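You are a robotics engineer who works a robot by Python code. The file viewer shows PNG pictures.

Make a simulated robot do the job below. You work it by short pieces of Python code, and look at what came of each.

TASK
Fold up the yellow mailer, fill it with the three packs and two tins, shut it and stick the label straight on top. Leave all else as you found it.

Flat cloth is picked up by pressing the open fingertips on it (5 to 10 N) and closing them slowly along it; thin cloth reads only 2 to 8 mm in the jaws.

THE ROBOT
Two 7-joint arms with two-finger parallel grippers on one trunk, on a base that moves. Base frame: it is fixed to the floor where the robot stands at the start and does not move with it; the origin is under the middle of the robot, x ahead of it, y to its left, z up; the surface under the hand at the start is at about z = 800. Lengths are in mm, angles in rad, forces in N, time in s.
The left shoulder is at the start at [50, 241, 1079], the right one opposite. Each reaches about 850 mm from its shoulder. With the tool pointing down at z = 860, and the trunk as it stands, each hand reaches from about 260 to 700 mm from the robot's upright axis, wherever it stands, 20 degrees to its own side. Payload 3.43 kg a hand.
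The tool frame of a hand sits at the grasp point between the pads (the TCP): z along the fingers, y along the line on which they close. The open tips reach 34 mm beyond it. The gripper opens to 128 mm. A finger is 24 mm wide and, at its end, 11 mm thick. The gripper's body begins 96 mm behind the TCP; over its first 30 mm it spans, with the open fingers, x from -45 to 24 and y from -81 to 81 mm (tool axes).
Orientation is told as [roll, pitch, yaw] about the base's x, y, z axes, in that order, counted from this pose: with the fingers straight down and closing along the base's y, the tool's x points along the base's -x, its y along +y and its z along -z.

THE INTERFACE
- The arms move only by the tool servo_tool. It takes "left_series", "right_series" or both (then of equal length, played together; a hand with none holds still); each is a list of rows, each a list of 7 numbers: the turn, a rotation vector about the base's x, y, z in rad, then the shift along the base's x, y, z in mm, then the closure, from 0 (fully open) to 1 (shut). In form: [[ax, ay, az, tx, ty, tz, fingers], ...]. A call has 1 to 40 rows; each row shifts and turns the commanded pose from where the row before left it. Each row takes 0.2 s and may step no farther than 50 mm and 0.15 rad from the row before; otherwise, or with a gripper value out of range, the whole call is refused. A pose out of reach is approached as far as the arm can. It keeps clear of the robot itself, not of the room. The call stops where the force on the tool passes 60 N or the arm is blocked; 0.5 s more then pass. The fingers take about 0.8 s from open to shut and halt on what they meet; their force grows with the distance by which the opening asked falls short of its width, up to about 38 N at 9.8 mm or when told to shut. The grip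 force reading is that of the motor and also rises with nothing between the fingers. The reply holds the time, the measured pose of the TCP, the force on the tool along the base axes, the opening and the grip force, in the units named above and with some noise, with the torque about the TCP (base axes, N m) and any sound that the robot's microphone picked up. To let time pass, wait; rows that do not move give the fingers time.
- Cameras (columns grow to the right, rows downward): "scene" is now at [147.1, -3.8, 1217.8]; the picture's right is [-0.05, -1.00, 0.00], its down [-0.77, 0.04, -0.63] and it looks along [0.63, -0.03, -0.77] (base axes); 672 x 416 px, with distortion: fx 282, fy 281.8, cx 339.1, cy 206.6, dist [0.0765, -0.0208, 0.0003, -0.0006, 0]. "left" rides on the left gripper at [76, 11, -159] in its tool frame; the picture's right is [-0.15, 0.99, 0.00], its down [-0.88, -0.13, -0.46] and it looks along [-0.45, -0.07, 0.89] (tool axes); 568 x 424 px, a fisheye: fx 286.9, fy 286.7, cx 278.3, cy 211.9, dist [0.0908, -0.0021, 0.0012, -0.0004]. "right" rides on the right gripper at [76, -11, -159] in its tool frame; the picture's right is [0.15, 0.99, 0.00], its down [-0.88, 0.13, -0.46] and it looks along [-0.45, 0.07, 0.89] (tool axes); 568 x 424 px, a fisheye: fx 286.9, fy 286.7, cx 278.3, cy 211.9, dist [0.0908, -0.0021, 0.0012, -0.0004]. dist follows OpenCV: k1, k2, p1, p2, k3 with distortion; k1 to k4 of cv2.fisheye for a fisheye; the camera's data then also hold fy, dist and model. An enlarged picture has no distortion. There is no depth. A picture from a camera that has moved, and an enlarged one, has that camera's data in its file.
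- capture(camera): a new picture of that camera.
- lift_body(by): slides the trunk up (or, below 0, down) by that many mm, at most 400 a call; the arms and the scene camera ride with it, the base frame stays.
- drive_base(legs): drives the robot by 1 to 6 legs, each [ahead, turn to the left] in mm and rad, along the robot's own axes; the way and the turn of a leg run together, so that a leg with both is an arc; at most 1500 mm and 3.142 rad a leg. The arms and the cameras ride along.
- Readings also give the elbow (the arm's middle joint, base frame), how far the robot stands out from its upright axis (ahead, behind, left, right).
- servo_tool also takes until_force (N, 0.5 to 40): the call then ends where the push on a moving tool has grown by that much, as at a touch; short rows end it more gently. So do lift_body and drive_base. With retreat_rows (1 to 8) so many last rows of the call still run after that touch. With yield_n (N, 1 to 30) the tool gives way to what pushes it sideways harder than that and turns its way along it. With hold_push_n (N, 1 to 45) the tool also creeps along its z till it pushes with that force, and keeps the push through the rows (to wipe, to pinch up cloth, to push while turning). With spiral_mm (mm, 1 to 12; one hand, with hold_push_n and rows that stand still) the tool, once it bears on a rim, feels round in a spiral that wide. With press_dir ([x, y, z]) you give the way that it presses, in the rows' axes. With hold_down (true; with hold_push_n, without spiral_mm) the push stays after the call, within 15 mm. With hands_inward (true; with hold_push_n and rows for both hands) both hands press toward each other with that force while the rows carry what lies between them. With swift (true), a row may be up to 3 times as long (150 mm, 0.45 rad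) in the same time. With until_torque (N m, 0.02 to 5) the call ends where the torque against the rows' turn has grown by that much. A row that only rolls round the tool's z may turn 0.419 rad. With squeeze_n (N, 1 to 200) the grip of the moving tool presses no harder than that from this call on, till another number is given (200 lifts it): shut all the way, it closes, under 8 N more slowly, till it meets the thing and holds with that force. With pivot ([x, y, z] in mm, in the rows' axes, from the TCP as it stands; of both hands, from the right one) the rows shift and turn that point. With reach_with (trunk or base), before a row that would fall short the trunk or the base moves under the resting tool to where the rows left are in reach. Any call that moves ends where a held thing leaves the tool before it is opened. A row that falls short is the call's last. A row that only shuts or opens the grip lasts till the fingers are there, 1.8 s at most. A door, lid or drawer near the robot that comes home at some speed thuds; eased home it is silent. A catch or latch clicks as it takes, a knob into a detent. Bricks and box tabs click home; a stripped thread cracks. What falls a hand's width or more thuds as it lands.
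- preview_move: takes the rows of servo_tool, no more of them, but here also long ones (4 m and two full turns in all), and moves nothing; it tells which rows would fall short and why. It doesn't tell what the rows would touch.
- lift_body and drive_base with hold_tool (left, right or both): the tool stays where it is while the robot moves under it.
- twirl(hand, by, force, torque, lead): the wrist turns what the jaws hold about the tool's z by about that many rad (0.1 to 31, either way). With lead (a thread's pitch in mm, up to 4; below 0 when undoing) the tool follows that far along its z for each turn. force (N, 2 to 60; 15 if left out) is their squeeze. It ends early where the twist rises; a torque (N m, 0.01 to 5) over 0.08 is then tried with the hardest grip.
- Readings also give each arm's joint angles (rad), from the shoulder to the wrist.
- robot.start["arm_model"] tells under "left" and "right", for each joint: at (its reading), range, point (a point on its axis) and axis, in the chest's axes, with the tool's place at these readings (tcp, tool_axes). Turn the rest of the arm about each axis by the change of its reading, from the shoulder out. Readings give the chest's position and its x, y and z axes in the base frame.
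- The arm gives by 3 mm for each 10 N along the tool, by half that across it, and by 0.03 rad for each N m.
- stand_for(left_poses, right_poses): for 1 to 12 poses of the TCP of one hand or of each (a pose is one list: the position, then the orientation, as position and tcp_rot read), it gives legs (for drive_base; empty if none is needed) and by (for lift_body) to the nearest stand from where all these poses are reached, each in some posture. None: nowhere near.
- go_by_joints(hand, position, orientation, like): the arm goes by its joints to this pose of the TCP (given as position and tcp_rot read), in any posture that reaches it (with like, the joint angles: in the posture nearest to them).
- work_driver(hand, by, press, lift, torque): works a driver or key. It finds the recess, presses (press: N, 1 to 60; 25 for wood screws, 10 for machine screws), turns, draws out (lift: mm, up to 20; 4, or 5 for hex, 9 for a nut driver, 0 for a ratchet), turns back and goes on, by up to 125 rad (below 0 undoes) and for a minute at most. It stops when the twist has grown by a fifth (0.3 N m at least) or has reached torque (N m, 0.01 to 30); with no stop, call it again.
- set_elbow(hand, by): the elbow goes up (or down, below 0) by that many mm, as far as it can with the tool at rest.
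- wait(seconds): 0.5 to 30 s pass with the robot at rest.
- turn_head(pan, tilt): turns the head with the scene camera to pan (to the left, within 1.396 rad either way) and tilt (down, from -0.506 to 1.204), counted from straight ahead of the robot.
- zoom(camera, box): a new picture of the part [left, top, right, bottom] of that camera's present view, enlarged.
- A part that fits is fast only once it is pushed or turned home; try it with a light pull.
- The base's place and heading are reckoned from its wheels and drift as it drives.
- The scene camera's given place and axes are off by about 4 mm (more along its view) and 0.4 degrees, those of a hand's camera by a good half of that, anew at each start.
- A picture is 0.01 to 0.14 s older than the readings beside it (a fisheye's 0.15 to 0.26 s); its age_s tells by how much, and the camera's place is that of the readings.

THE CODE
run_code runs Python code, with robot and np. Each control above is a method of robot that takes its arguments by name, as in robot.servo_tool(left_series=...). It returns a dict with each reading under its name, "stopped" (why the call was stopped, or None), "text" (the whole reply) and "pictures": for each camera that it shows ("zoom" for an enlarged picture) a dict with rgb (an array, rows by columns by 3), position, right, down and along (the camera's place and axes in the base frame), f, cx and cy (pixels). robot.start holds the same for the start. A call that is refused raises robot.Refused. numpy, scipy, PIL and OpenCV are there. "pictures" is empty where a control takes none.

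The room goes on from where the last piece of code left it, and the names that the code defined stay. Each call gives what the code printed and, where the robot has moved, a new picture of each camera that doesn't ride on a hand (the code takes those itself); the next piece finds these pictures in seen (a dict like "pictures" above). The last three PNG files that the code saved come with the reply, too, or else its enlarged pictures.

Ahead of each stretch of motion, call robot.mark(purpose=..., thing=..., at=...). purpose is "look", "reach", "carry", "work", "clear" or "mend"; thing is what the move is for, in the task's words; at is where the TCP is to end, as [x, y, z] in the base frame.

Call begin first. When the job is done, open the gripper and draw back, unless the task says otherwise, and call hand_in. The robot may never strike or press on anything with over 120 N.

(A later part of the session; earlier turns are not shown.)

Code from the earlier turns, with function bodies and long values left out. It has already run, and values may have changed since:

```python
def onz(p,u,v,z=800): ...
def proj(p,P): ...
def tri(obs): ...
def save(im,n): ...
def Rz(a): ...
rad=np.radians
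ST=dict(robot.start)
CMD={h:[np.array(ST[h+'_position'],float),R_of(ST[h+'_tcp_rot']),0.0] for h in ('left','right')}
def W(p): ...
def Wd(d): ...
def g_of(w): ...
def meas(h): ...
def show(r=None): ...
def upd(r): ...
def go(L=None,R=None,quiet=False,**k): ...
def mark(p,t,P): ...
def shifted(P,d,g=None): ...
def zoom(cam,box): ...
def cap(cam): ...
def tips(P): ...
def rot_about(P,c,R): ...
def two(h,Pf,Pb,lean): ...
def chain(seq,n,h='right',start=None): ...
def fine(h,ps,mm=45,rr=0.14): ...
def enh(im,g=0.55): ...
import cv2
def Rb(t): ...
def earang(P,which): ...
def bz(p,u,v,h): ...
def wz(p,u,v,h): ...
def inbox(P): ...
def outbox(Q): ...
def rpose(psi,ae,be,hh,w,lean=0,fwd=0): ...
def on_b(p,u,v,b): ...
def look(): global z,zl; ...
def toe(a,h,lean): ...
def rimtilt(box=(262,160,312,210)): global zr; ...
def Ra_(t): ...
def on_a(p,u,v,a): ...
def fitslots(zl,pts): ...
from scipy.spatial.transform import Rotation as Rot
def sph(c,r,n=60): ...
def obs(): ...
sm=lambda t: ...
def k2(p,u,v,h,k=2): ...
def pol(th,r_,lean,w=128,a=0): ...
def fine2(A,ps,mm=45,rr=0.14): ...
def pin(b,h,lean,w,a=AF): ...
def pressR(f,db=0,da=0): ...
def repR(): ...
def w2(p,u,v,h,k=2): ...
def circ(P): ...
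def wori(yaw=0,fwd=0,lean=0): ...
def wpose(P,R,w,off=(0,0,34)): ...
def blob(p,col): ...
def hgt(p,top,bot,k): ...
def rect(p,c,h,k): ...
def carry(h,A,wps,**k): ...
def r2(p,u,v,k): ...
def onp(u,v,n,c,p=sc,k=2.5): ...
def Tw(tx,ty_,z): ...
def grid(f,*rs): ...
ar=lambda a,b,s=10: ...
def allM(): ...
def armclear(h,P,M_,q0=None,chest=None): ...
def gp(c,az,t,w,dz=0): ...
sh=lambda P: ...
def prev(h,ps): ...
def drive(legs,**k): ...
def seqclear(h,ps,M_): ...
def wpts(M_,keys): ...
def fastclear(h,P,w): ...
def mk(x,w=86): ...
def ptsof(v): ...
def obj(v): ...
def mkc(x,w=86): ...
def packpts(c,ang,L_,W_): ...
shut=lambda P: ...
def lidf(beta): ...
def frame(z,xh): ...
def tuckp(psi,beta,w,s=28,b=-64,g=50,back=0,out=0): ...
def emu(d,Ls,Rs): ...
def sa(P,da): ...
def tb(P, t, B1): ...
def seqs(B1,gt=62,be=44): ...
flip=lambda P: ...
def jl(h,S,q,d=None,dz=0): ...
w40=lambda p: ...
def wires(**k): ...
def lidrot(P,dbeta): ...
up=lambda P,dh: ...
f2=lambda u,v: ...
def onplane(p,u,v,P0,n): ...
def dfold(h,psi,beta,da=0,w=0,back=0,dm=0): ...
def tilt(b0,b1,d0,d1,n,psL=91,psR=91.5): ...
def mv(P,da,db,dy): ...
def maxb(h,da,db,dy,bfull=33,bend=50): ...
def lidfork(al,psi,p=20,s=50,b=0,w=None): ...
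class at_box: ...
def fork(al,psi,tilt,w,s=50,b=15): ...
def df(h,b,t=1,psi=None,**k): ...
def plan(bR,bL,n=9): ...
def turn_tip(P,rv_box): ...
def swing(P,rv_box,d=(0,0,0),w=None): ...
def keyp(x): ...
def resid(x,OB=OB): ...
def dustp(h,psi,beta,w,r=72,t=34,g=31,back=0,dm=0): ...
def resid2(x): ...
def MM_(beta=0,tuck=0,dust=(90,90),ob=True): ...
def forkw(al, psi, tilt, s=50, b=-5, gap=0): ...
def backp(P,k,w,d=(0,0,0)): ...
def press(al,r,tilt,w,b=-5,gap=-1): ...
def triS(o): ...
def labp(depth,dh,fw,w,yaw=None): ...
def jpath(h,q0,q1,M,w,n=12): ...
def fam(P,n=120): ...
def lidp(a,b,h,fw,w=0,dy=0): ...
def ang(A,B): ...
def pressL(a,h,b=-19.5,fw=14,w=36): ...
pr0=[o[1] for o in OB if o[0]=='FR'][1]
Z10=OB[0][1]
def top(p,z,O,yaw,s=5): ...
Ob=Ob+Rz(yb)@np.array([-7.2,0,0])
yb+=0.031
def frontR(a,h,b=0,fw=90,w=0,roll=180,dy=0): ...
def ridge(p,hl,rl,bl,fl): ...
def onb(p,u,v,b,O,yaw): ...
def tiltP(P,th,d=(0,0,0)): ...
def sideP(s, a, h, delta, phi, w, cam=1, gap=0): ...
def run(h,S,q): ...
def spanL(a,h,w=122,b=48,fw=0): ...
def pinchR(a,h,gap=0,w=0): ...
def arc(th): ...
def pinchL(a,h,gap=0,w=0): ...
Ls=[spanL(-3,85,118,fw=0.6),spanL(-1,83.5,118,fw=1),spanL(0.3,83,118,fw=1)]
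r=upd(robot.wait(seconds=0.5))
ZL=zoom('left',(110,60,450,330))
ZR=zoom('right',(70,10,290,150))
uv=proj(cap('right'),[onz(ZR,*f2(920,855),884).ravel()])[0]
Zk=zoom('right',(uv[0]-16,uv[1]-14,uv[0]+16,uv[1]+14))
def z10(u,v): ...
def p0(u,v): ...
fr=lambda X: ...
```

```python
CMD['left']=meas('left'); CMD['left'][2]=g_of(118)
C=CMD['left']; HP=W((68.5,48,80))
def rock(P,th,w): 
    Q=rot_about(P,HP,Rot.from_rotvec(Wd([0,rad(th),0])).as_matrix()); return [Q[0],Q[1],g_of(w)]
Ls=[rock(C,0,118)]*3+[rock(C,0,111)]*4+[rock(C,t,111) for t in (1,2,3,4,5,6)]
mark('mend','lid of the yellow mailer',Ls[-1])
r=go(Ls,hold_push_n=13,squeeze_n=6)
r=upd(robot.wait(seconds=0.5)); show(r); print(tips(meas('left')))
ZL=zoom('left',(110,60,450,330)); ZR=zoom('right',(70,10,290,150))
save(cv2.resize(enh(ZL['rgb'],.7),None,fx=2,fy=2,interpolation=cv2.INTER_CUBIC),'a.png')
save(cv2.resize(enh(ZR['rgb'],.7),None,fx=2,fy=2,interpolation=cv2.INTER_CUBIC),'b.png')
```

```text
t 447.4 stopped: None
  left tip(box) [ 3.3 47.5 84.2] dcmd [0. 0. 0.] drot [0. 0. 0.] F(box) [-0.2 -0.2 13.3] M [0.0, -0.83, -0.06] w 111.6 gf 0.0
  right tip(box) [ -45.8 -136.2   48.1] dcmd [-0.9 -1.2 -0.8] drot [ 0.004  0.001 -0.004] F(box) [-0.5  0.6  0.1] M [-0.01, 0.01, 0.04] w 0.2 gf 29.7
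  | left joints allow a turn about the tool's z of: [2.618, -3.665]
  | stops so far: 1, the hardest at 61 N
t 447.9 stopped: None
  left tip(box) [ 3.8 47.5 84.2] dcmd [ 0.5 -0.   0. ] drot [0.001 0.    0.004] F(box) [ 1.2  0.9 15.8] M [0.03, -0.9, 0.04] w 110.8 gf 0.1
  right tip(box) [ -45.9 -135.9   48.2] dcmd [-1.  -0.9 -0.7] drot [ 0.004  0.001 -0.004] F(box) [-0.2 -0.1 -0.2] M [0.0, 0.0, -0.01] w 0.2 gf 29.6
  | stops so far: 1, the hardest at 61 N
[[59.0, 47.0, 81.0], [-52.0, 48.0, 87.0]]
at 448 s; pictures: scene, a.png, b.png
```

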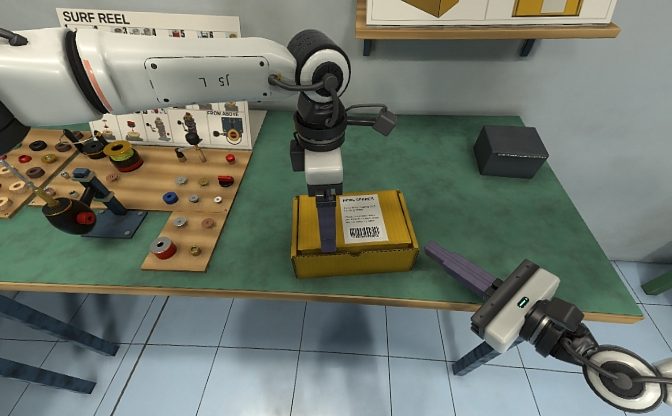

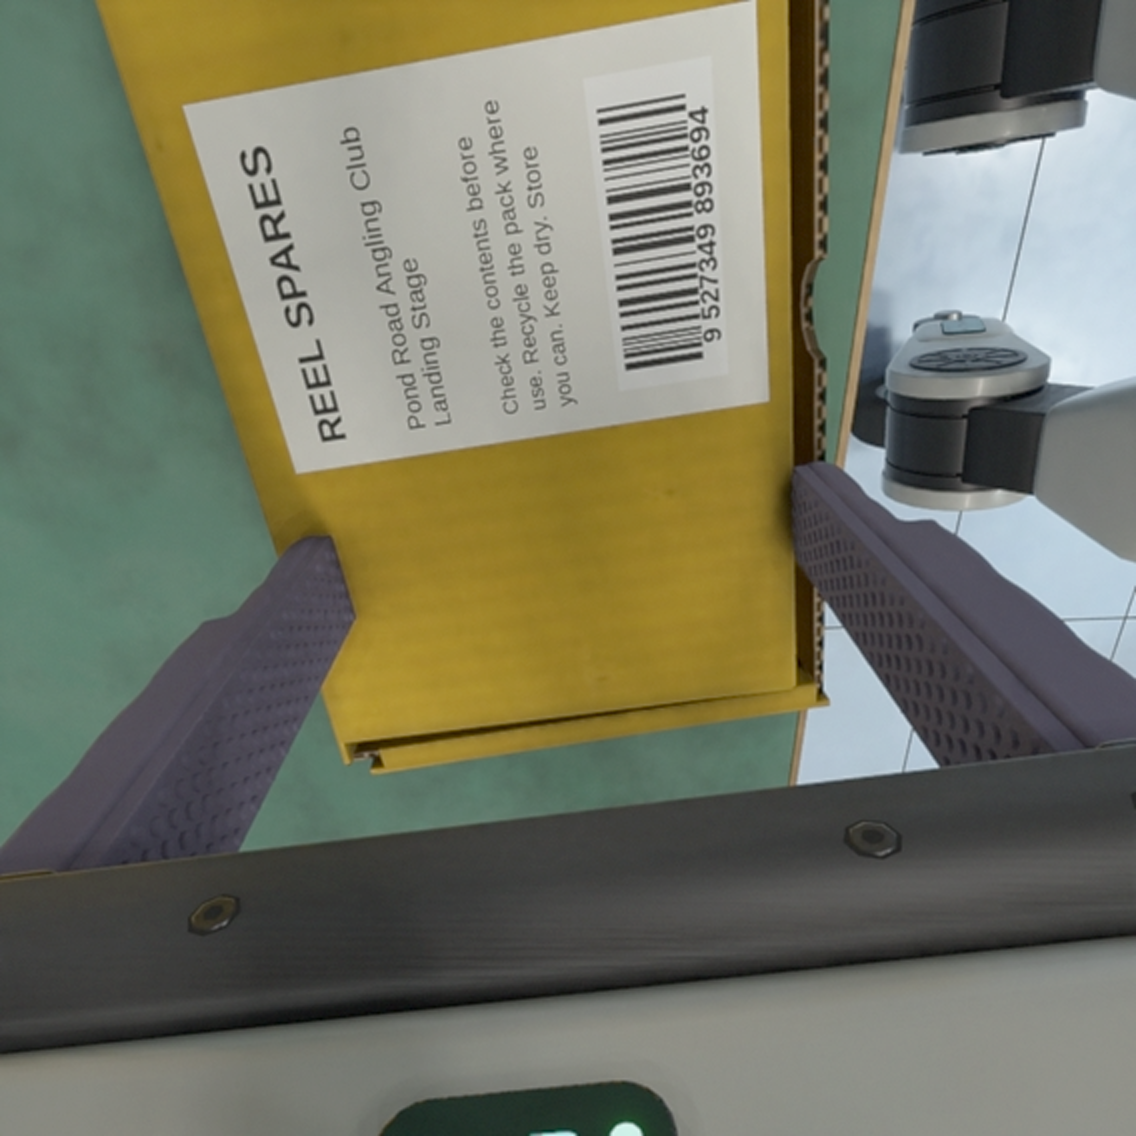

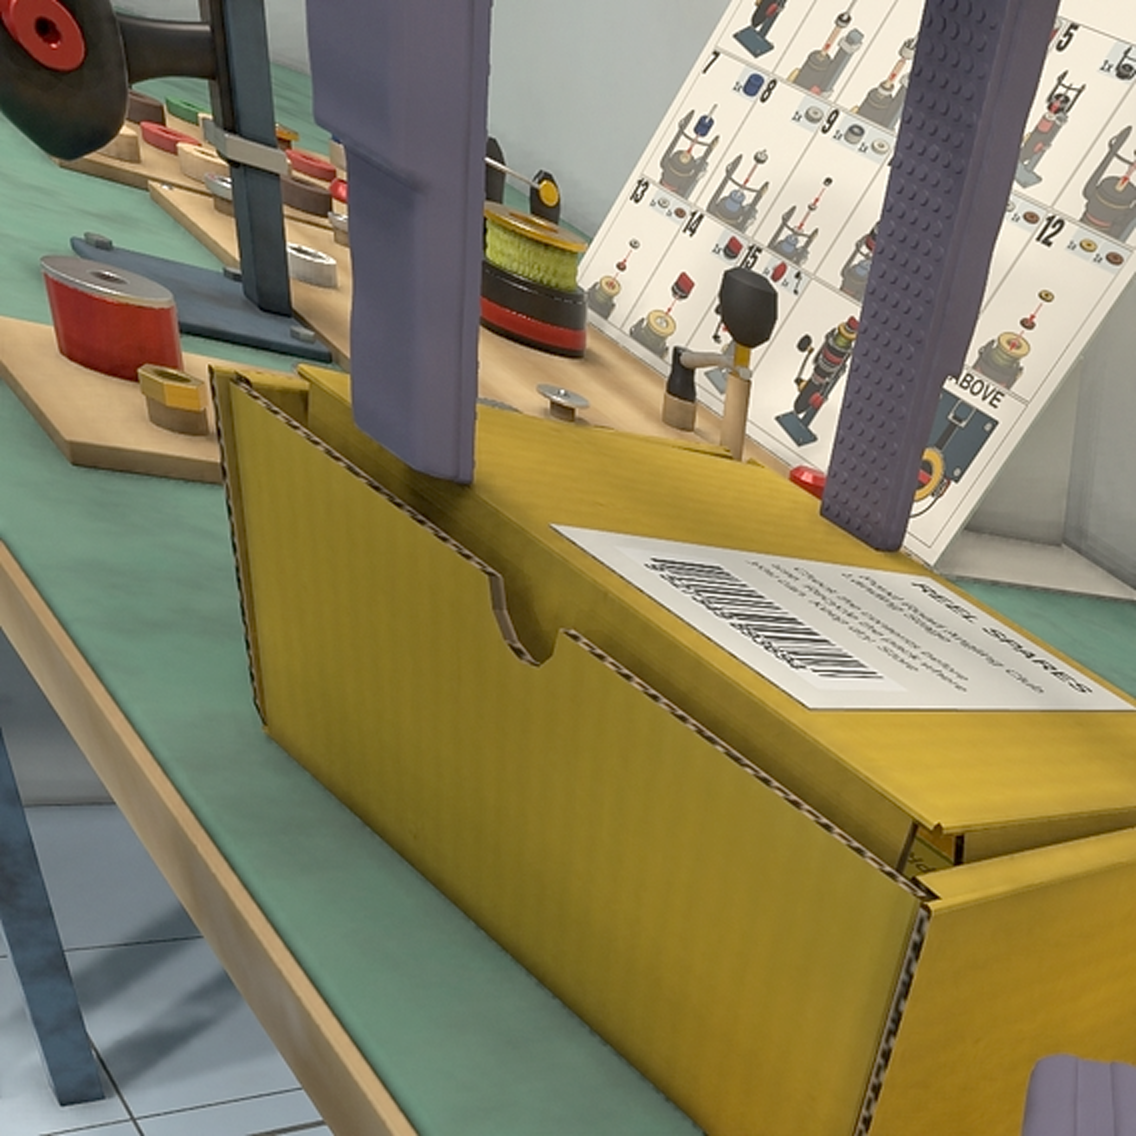

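```python
CMD['left']=meas('left'); CMD['left'][2]=g_of(111)
C=CMD['left']; HP=W((65,48,81))
C1=shifted(C,(-3,0,0))
Ls=[rock(shifted(C,(-1.5,0,0)),0,118),rock(C1,0,118),rock(C1,-1.2,118),rock(C1,-2.4,118),rock(C1,-3.5,118)]
mark('mend','lid of the yellow mailer',Ls[-1])
r=go(Ls,squeeze_n=12); print(tips(meas('left')))
r=go([[Ls[-1][0],Ls[-1][1],g_of(98)]]*2,squeeze_n=9)
r=upd(robot.wait(seconds=0.5)); show(r); print(tips(meas('left')))
ZL=zoom('left',(110,60,450,330)); ZR=zoom('right',(70,10,290,150))
save(cv2.resize(enh(ZL['rgb'],.7),None,fx=2,fy=2,interpolation=cv2.INTER_CUBIC),'a.png')
save(cv2.resize(enh(ZR['rgb'],.7),None,fx=2,fy=2,interpolation=cv2.INTER_CUBIC),'b.png')
```

```text
t 449.3 stopped: None
  left tip(box) [ 0.7 46.4 79.6] dcmd [ 0.  -1.1 -0.7] drot [-0.     0.    -0.004] F(box) [-0.3 -0.2 15.1] M [0.04, -0.96, -0.03] w 117.9 gf 0.5
  right tip(box) [ -46.  -136.1   48.2] dcmd [-1.1 -1.1 -0.7] drot [ 0.004  0.001 -0.002] F(box) [-0.1 -0.2 -0.6] M [0.04, -0.02, -0.01] w 0.2 gf 29.6
  | left joints allow a turn about the tool's z of: [2.618, -3.316]
  | stops so far: 1, the hardest at 61 N
[[60.0, 46.0, 80.0], [-58.0, 47.0, 79.0]]
t 454.6 stopped: None
  left tip(box) [ 1.1 46.4 79.5] dcmd [ 0.3 -1.  -0.8] drot [-0.002 -0.002 -0.004] F(box) [ 1.5  0.3 14.8] M [0.03, -0.87, -0.06] w 114.8 gf 7.8
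  right tip(box) [ -45.9 -136.1   48.2] dcmd [-1.  -1.1 -0.7] drot [ 0.004  0.001 -0.004] F(box) [ 0.7  0.4 -0.1] M [0.01, 0.02, 0.02] w 0.2 gf 29.6
  | left joints allow a turn about the tool's z of: [2.618, -3.316]
  | stops so far: 1, the hardest at 61 N
t 455.3 stopped: None
  left tip(box) [ 1.1 46.4 79.5] dcmd [ 0.3 -1.  -0.8] drot [-0.002 -0.002 -0.004] F(box) [ 1.1 -0.3 15.3] M [0.04, -0.85, -0.04] w 114.8 gf 7.5
  right tip(box) [ -45.9 -136.1   48.2] dcmd [-1.  -1.1 -0.7] drot [ 0.004  0.001 -0.004] F(box) [ 0.1 -0.2 -0.2] M [-0.02, 0.01, 0.02] w 0.2 gf 29.6
  | stops so far: 1, the hardest at 61 N
[[50.0, 46.0, 80.0], [-48.0, 47.0, 79.0]]
at 456 s; pictures: scene, a.png, b.png
```

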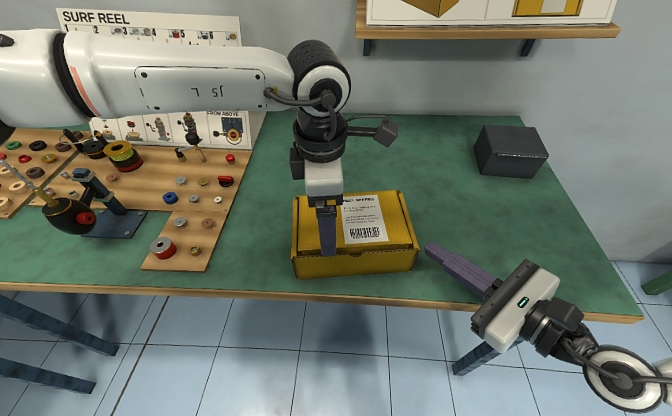

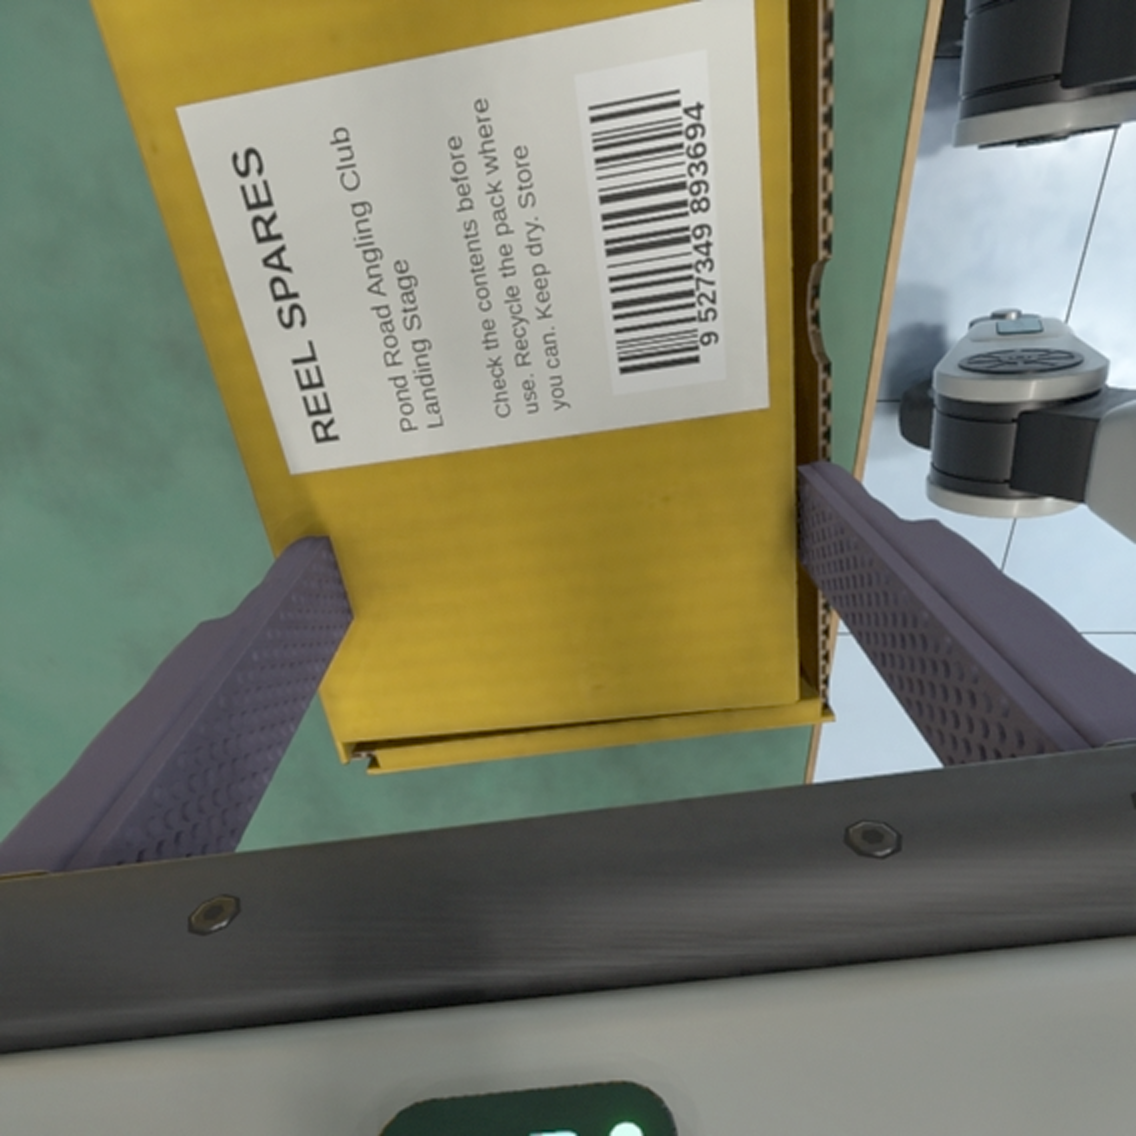

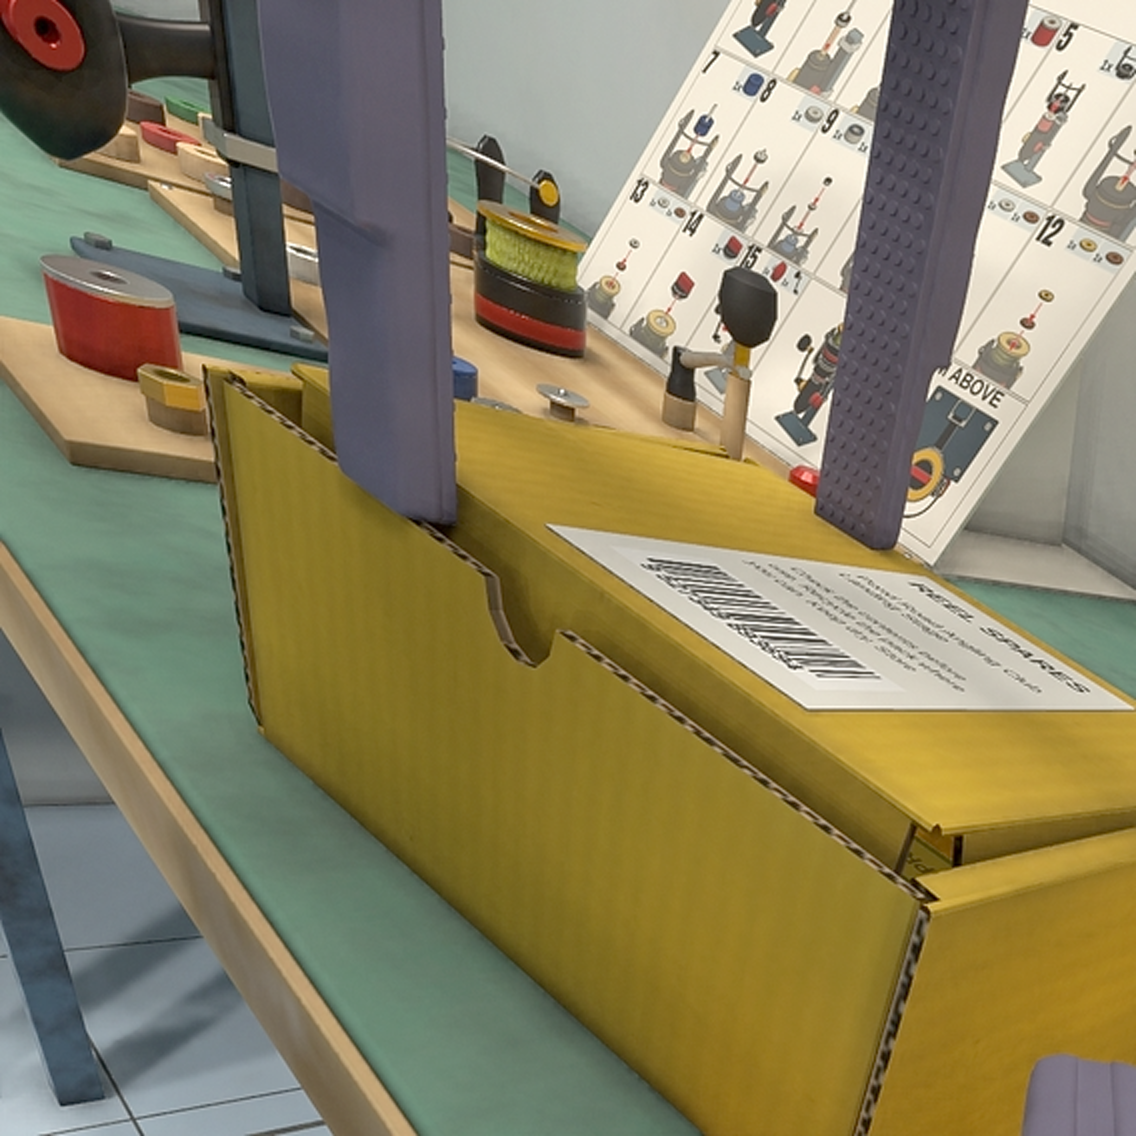

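```python
ZR_before=ZR
CMD['left']=meas('left'); CMD['left'][2]=g_of(98)
C=CMD['left']; HP=W((66,48,81))
Ls=[rock(C,0,98)]+[rock(C,t,98) for t in (0.6,1.2,1.8,2.4,3.0)]
mark('mend','lid of the yellow mailer',Ls[-1])
r=go(Ls,hold_push_n=21,squeeze_n=13)
r=upd(robot.wait(seconds=0.5)); show(r)
P=meas('left'); P[2]=g_of(ST['left_width']); print(tips(P))
ZL=zoom('left',(110,60,450,330)); ZR=zoom('right',(70,10,290,150))
save(cv2.resize(enh(ZL['rgb'],.7),None,fx=2,fy=2,interpolation=cv2.INTER_CUBIC),'a.png')
save(cv2.resize(enh(ZR['rgb'],.7),None,fx=2,fy=2,interpolation=cv2.INTER_CUBIC),'b.png')
```

```text
t 457.9 stopped: None
  left tip(box) [ 3.  48.5 82.1] dcmd [0. 0. 0.] drot [0. 0. 0.] F(box) [ 1.4  1.  20.3] M [0.11, -1.57, -0.01] w 114.3 gf 11.3
  right tip(box) [ -46.2 -136.    48.4] dcmd [-1.3 -1.  -0.6] drot [ 0.005  0.    -0.003] F(box) [-0.7 -0.5  0.3] M [0.0, -0.02, 0.01] w 0.2 gf 29.7
  | left joints allow a turn about the tool's z of: [2.618, -3.665]
  | stops so far: 1, the hardest at 61 N
t 458.6 stopped: None
  left tip(box) [ 2.8 48.6 82. ] dcmd [-0.2  0.  -0.1] drot [0.002 0.    0.002] F(box) [ 1.5  1.2 21. ] M [0.13, -1.56, -0.02] w 114.3 gf 10.6
  right tip(box) [ -46.2 -136.    48.5] dcmd [-1.3 -1.  -0.5] drot [ 0.005  0.    -0.003] F(box) [ 0.4  0.4 -0.6] M [-0.02, 0.0, 0.0] w 0.2 gf 29.8
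  | stops so far: 1, the hardest at 61 N
[[60.0, 48.0, 81.0], [-54.0, 49.0, 83.0]]
at 459 s; pictures: scene, a.png, b.png
```

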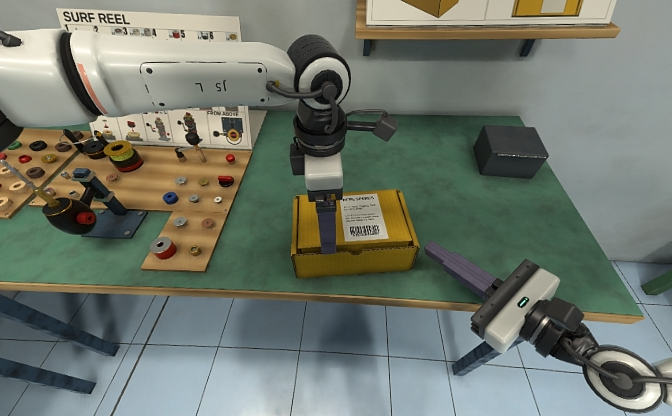

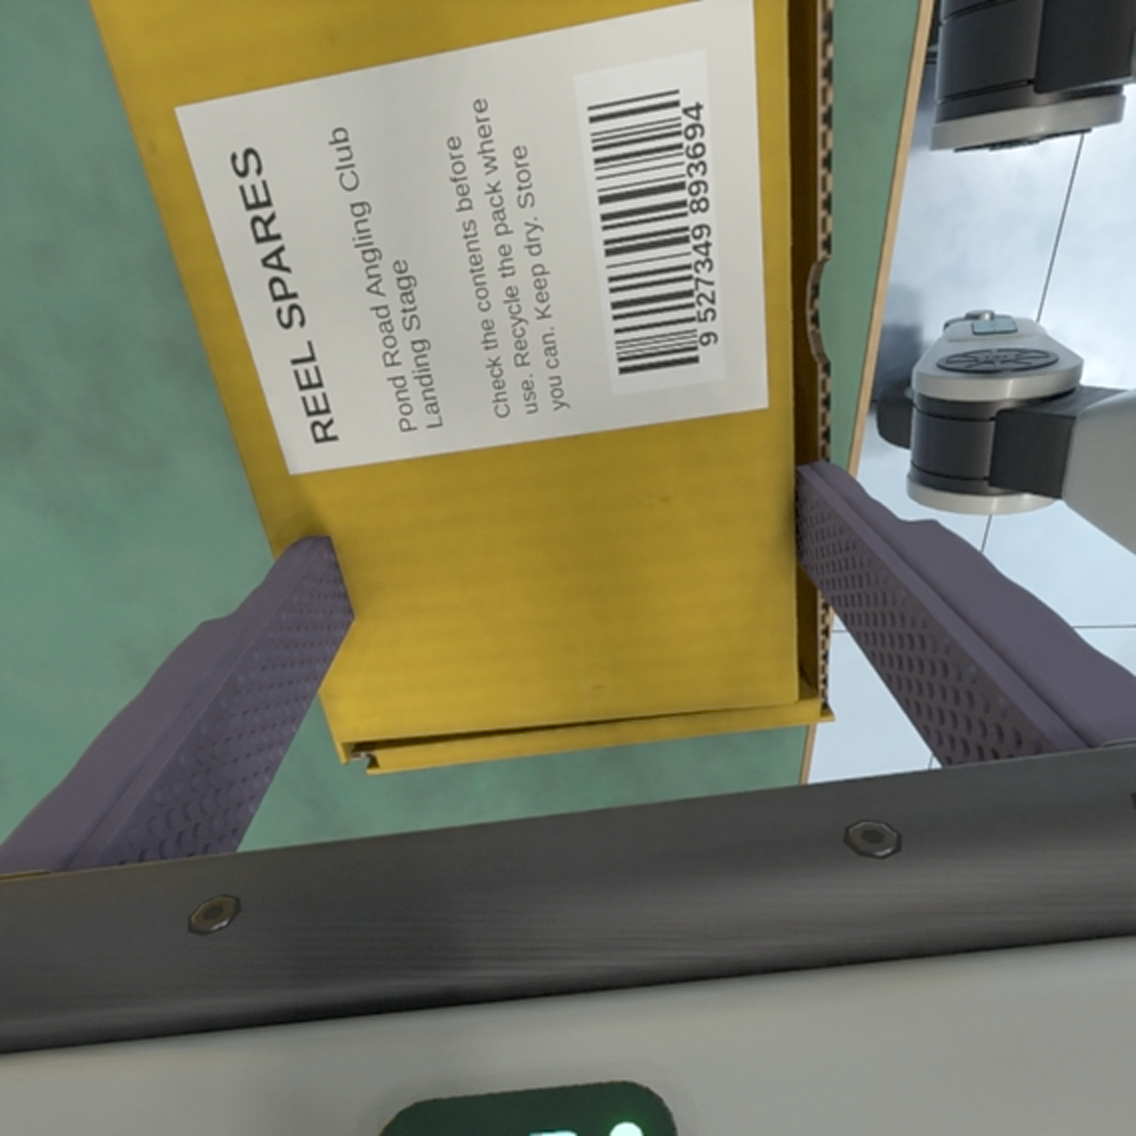

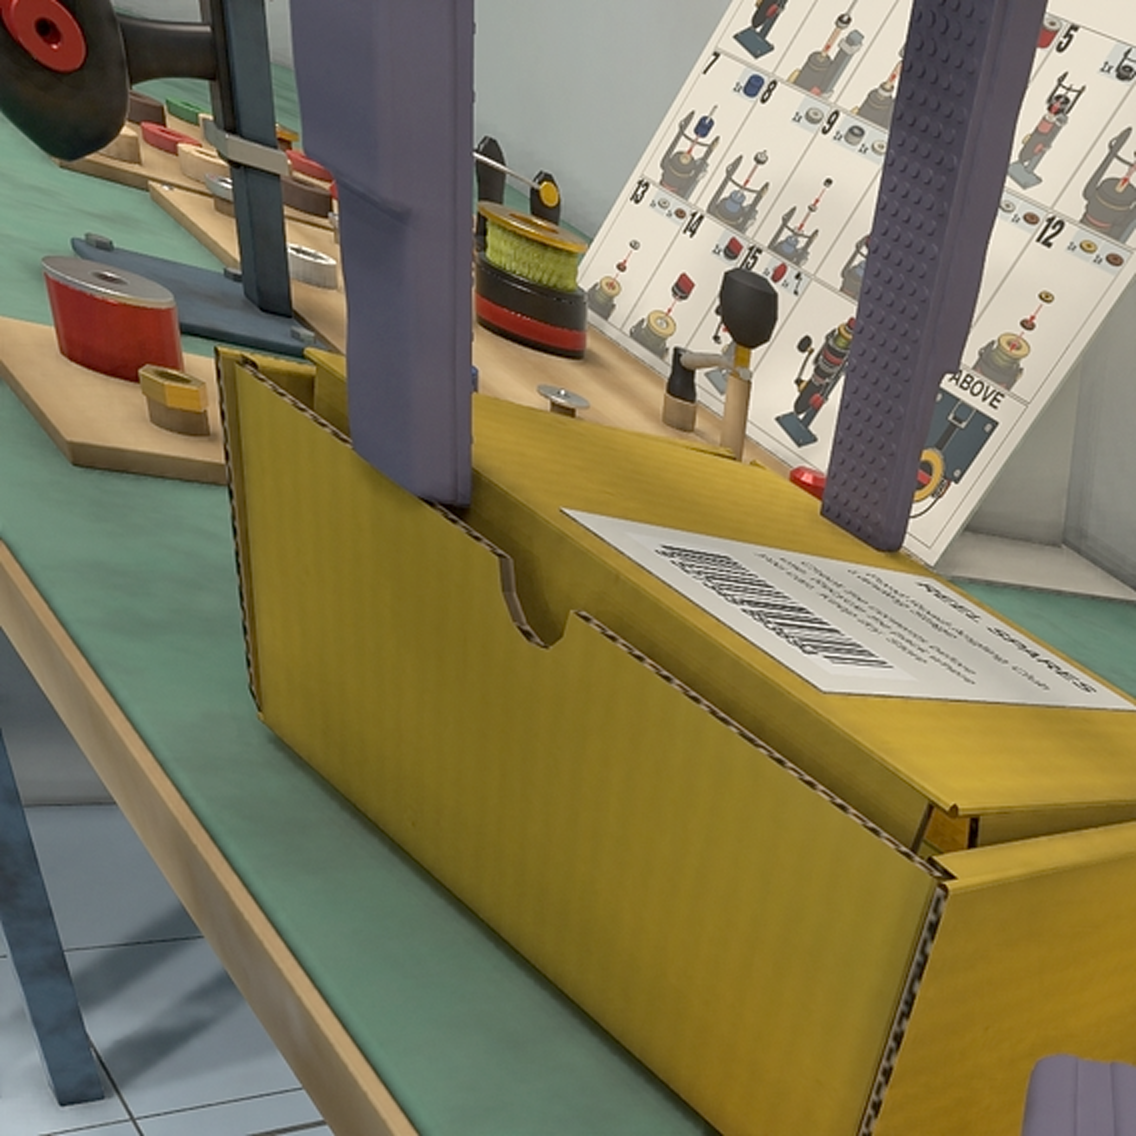

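```python
CMD['left']=meas('left'); CMD['left'][2]=g_of(98)
C=CMD['left']; HP=W((70,48,81))
Ls=[shifted(rock(C,0.55*k,98),(-1.5*k,0,0)) for k in range(1,7)]
mark('mend','lid of the yellow mailer',Ls[-1])
r=go(Ls,hold_push_n=21)
r=upd(robot.wait(seconds=0.5)); show(r)
P=meas('left'); P[2]=g_of(ST['left_width']); print(tips(P))
ZL=zoom('left',(110,60,450,330)); ZR=zoom('right',(70,10,290,150)); ZS=zoom('scene',(280,185,430,290))
save(cv2.resize(enh(ZL['rgb'],.7),None,fx=2,fy=2,interpolation=cv2.INTER_CUBIC),'a.png')
save(cv2.resize(enh(ZR['rgb'],.7),None,fx=2,fy=2,interpolation=cv2.INTER_CUBIC),'b.png')
save(cv2.resize(enh(ZS['rgb'],.7),None,fx=2,fy=2,interpolation=cv2.INTER_CUBIC),'c.png')
```

```text
t 461.8 stopped: None
  left tip(box) [-4.7 47.7 83.7] dcmd [0. 0. 0.] drot [0. 0. 0.] F(box) [ 7.6  0.  17.4] M [0.04, -1.14, -0.06] w 101.7 gf 1.3
  right tip(box) [ -45.7 -136.2   48.2] dcmd [-0.9 -1.1 -0.7] drot [ 0.004  0.    -0.006] F(box) [0.1 0.6 0. ] M [-0.04, -0.02, -0.06] w 0.2 gf 30.1
  | left joints allow a turn about the tool's z of: [2.618, -3.665]
  | stops so far: 1, the hardest at 61 N
t 462.4 stopped: None
  left tip(box) [-4.9 47.8 83.5] dcmd [-0.1  0.  -0.2] drot [ 0.004  0.001 -0.002] F(box) [ 7.1 -0.1 20.7] M [0.02, -1.32, 0.1] w 99.3 gf 1.6
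  right tip(box) [ -45.8 -136.2   48.3] dcmd [-1.  -1.1 -0.6] drot [ 0.004  0.    -0.006] F(box) [ 0.5 -0.2 -0.2] M [-0.03, -0.02, -0.01] w 0.2 gf 29.4
  | stops so far: 1, the hardest at 61 N
[[45.0, 47.0, 80.0], [-54.0, 48.0, 87.0]]
at 462 s; pictures: scene, a.png, b.png, c.png
```

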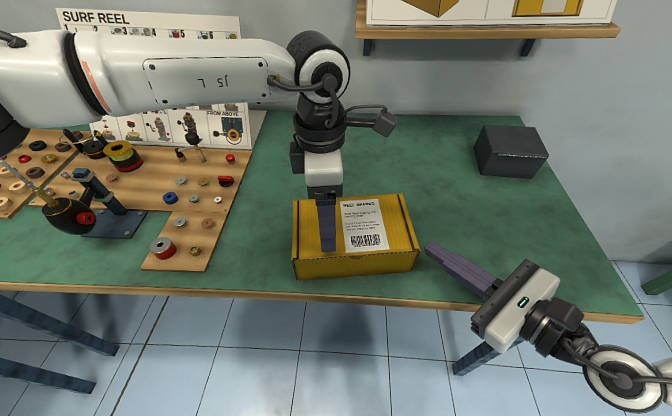

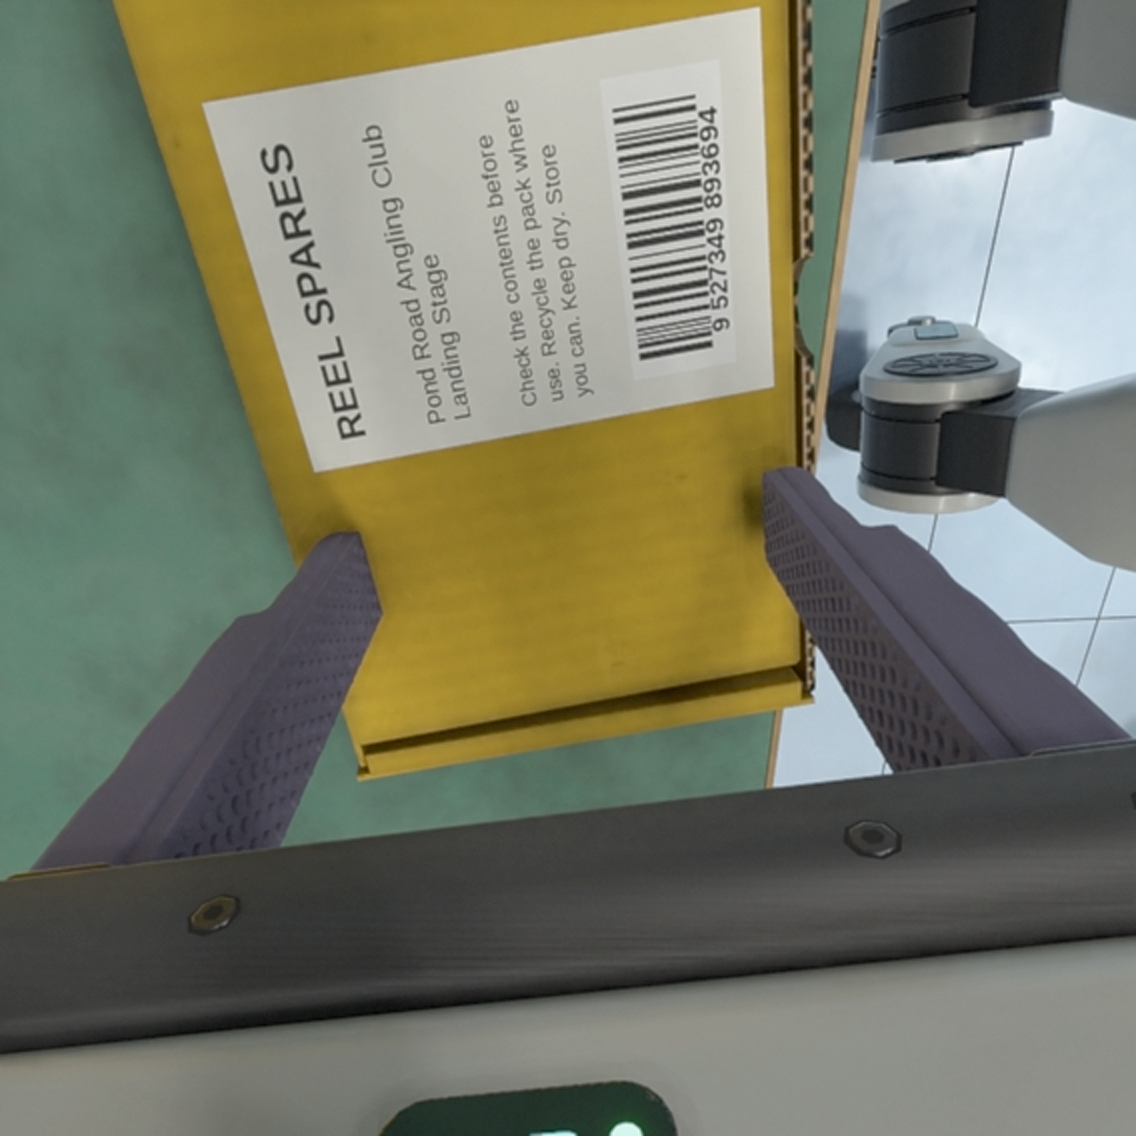

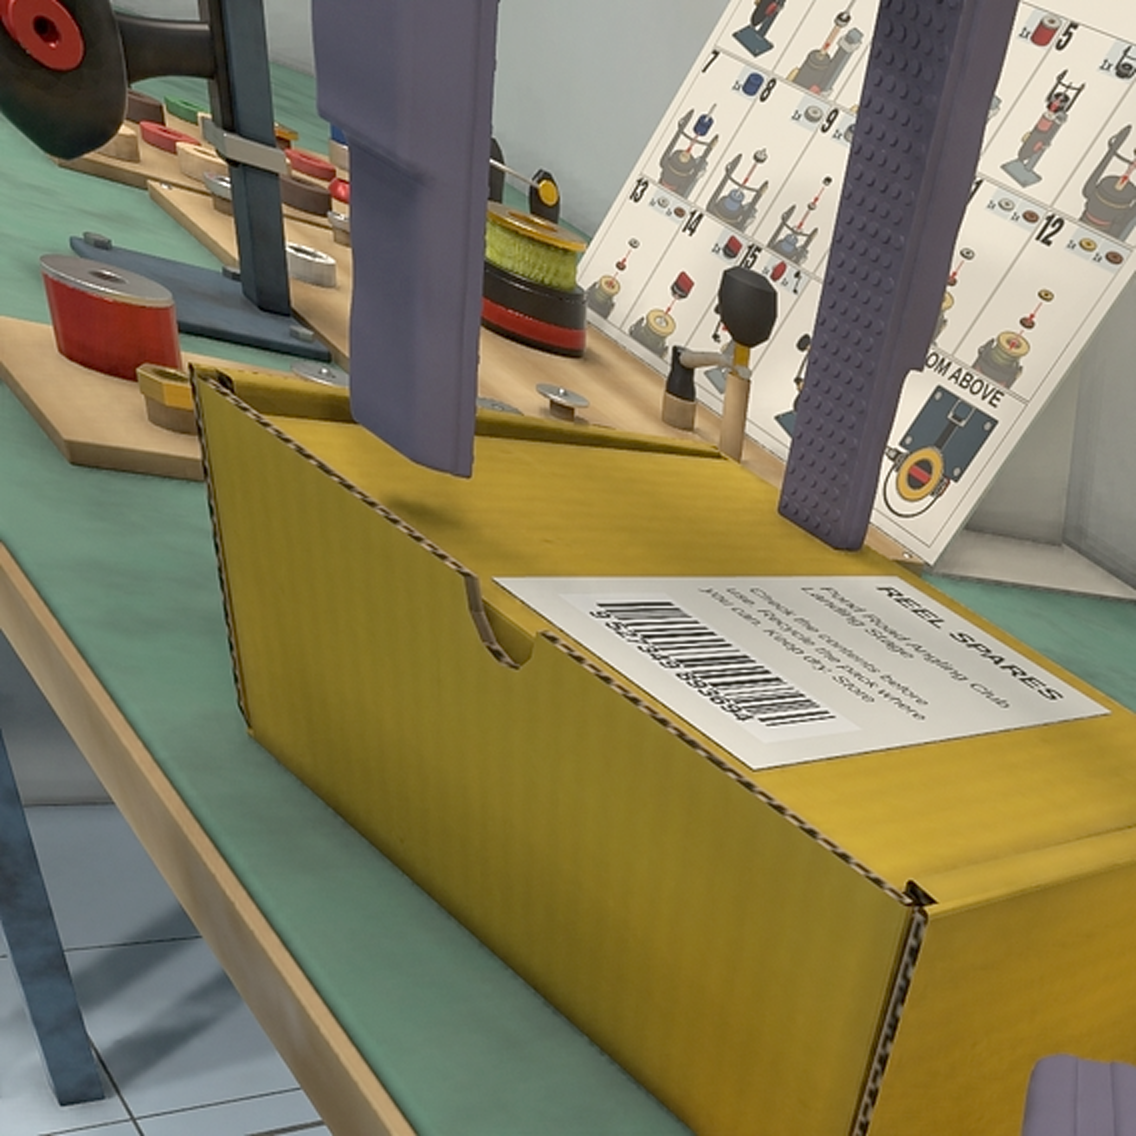

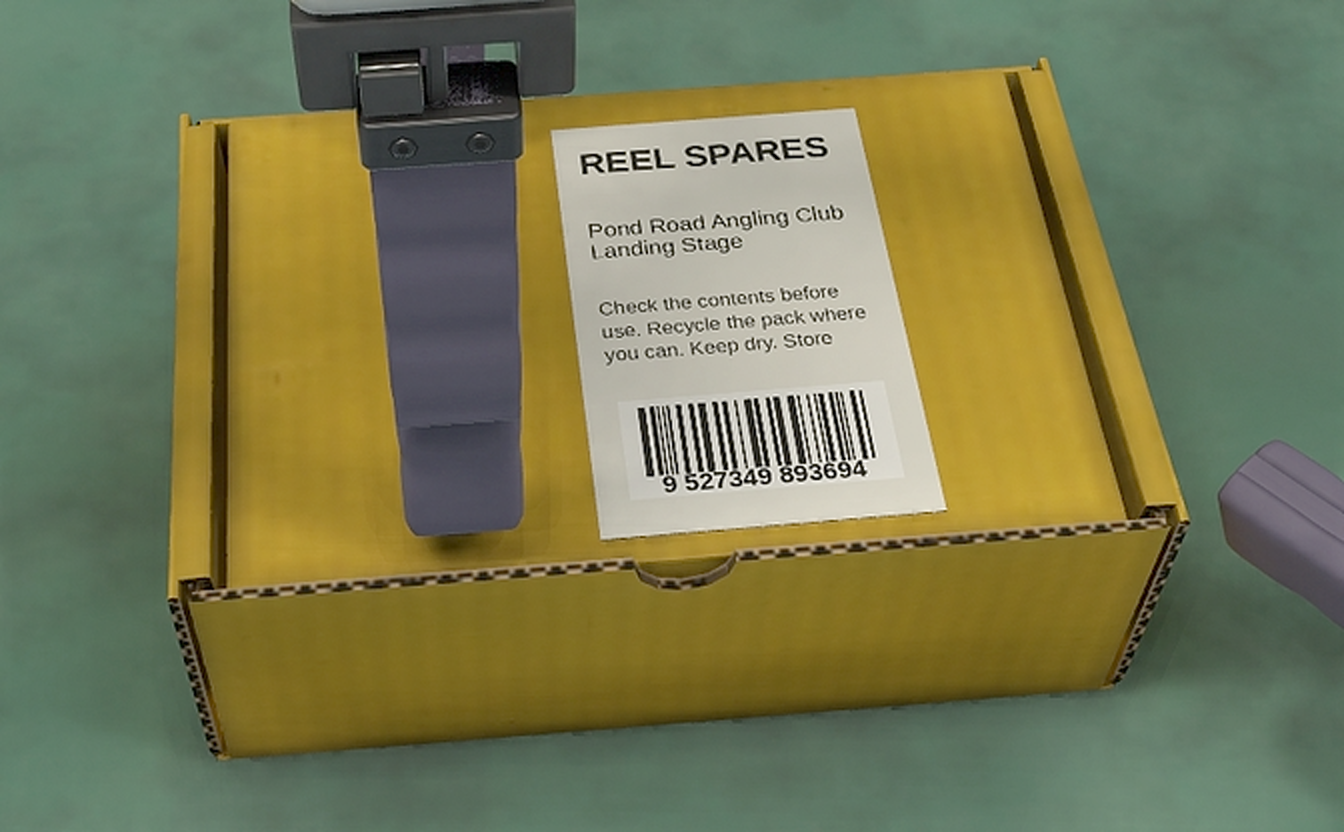

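```python
CMD['left']=meas('left'); CMD['left'][2]=g_of(98)
C=CMD['left']
Ls=[shifted(C,(1.0,0,3)),shifted(C,(1.5,0,9)),shifted(C,(1.5,0,22)),shifted(C,(-2,8,48),g_of(115)),shifted(C,(-8,22,72),g_of(128))]
mark('clear','yellow mailer',Ls[-1])
r=go(Ls,squeeze_n=200)
r=upd(robot.wait(seconds=0.5)); show(r)
ZL=zoom('left',(130,20,450,300)); ZR=zoom('right',(70,20,350,230)); ZS=zoom('scene',(280,185,430,290))
save(cv2.resize(enh(ZL['rgb'],.7),None,fx=2,fy=2,interpolation=cv2.INTER_CUBIC),'a.png')
save(cv2.resize(enh(ZR['rgb'],.7),None,fx=2,fy=2,interpolation=cv2.INTER_CUBIC),'b.png')
save(cv2.resize(enh(ZS['rgb'],.7),None,fx=2,fy=2,interpolation=cv2.INTER_CUBIC),'c.png')
```

```text
t 464.2 stopped: None
  left tip(box) [-18.7  70.9 146.9] dcmd [-4.   0.8 -8.8] drot [ 0.006  0.053 -0.006] F(box) [-0.5  0.2 -0.7] M [0.02, 0.0, 0.03] w 127.7 gf 0.0
  right tip(box) [ -45.3 -136.2   48. ] dcmd [-0.4 -1.1 -0.9] drot [ 0.004  0.002 -0.004] F(box) [-0.1  1.  -0.1] M [0.01, 0.0, -0.04] w 0.2 gf 29.1
  | left joints allow a turn about the tool's z of: [2.618, -3.84]
  | stops so far: 1, the hardest at 61 N
t 464.7 stopped: None
  left tip(box) [-18.6  70.8 146.6] dcmd [-3.9  0.7 -9.1] drot [ 0.006  0.053 -0.006] F(box) [ 0.5  0.3 -0.5] M [-0.01, 0.01, 0.02] w 127.7 gf 0.1
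  right tip(box) [ -45.3 -136.2   47.9] dcmd [-0.4 -1.1 -1. ] drot [ 0.004  0.002 -0.004] F(box) [-0.8 -0.6 -0.2] M [0.02, 0.0, -0.01] w 0.2 gf 29.8
  | stops so far: 1, the hardest at 61 N
at 465 s; pictures: scene, a.png, b.png, c.png
```

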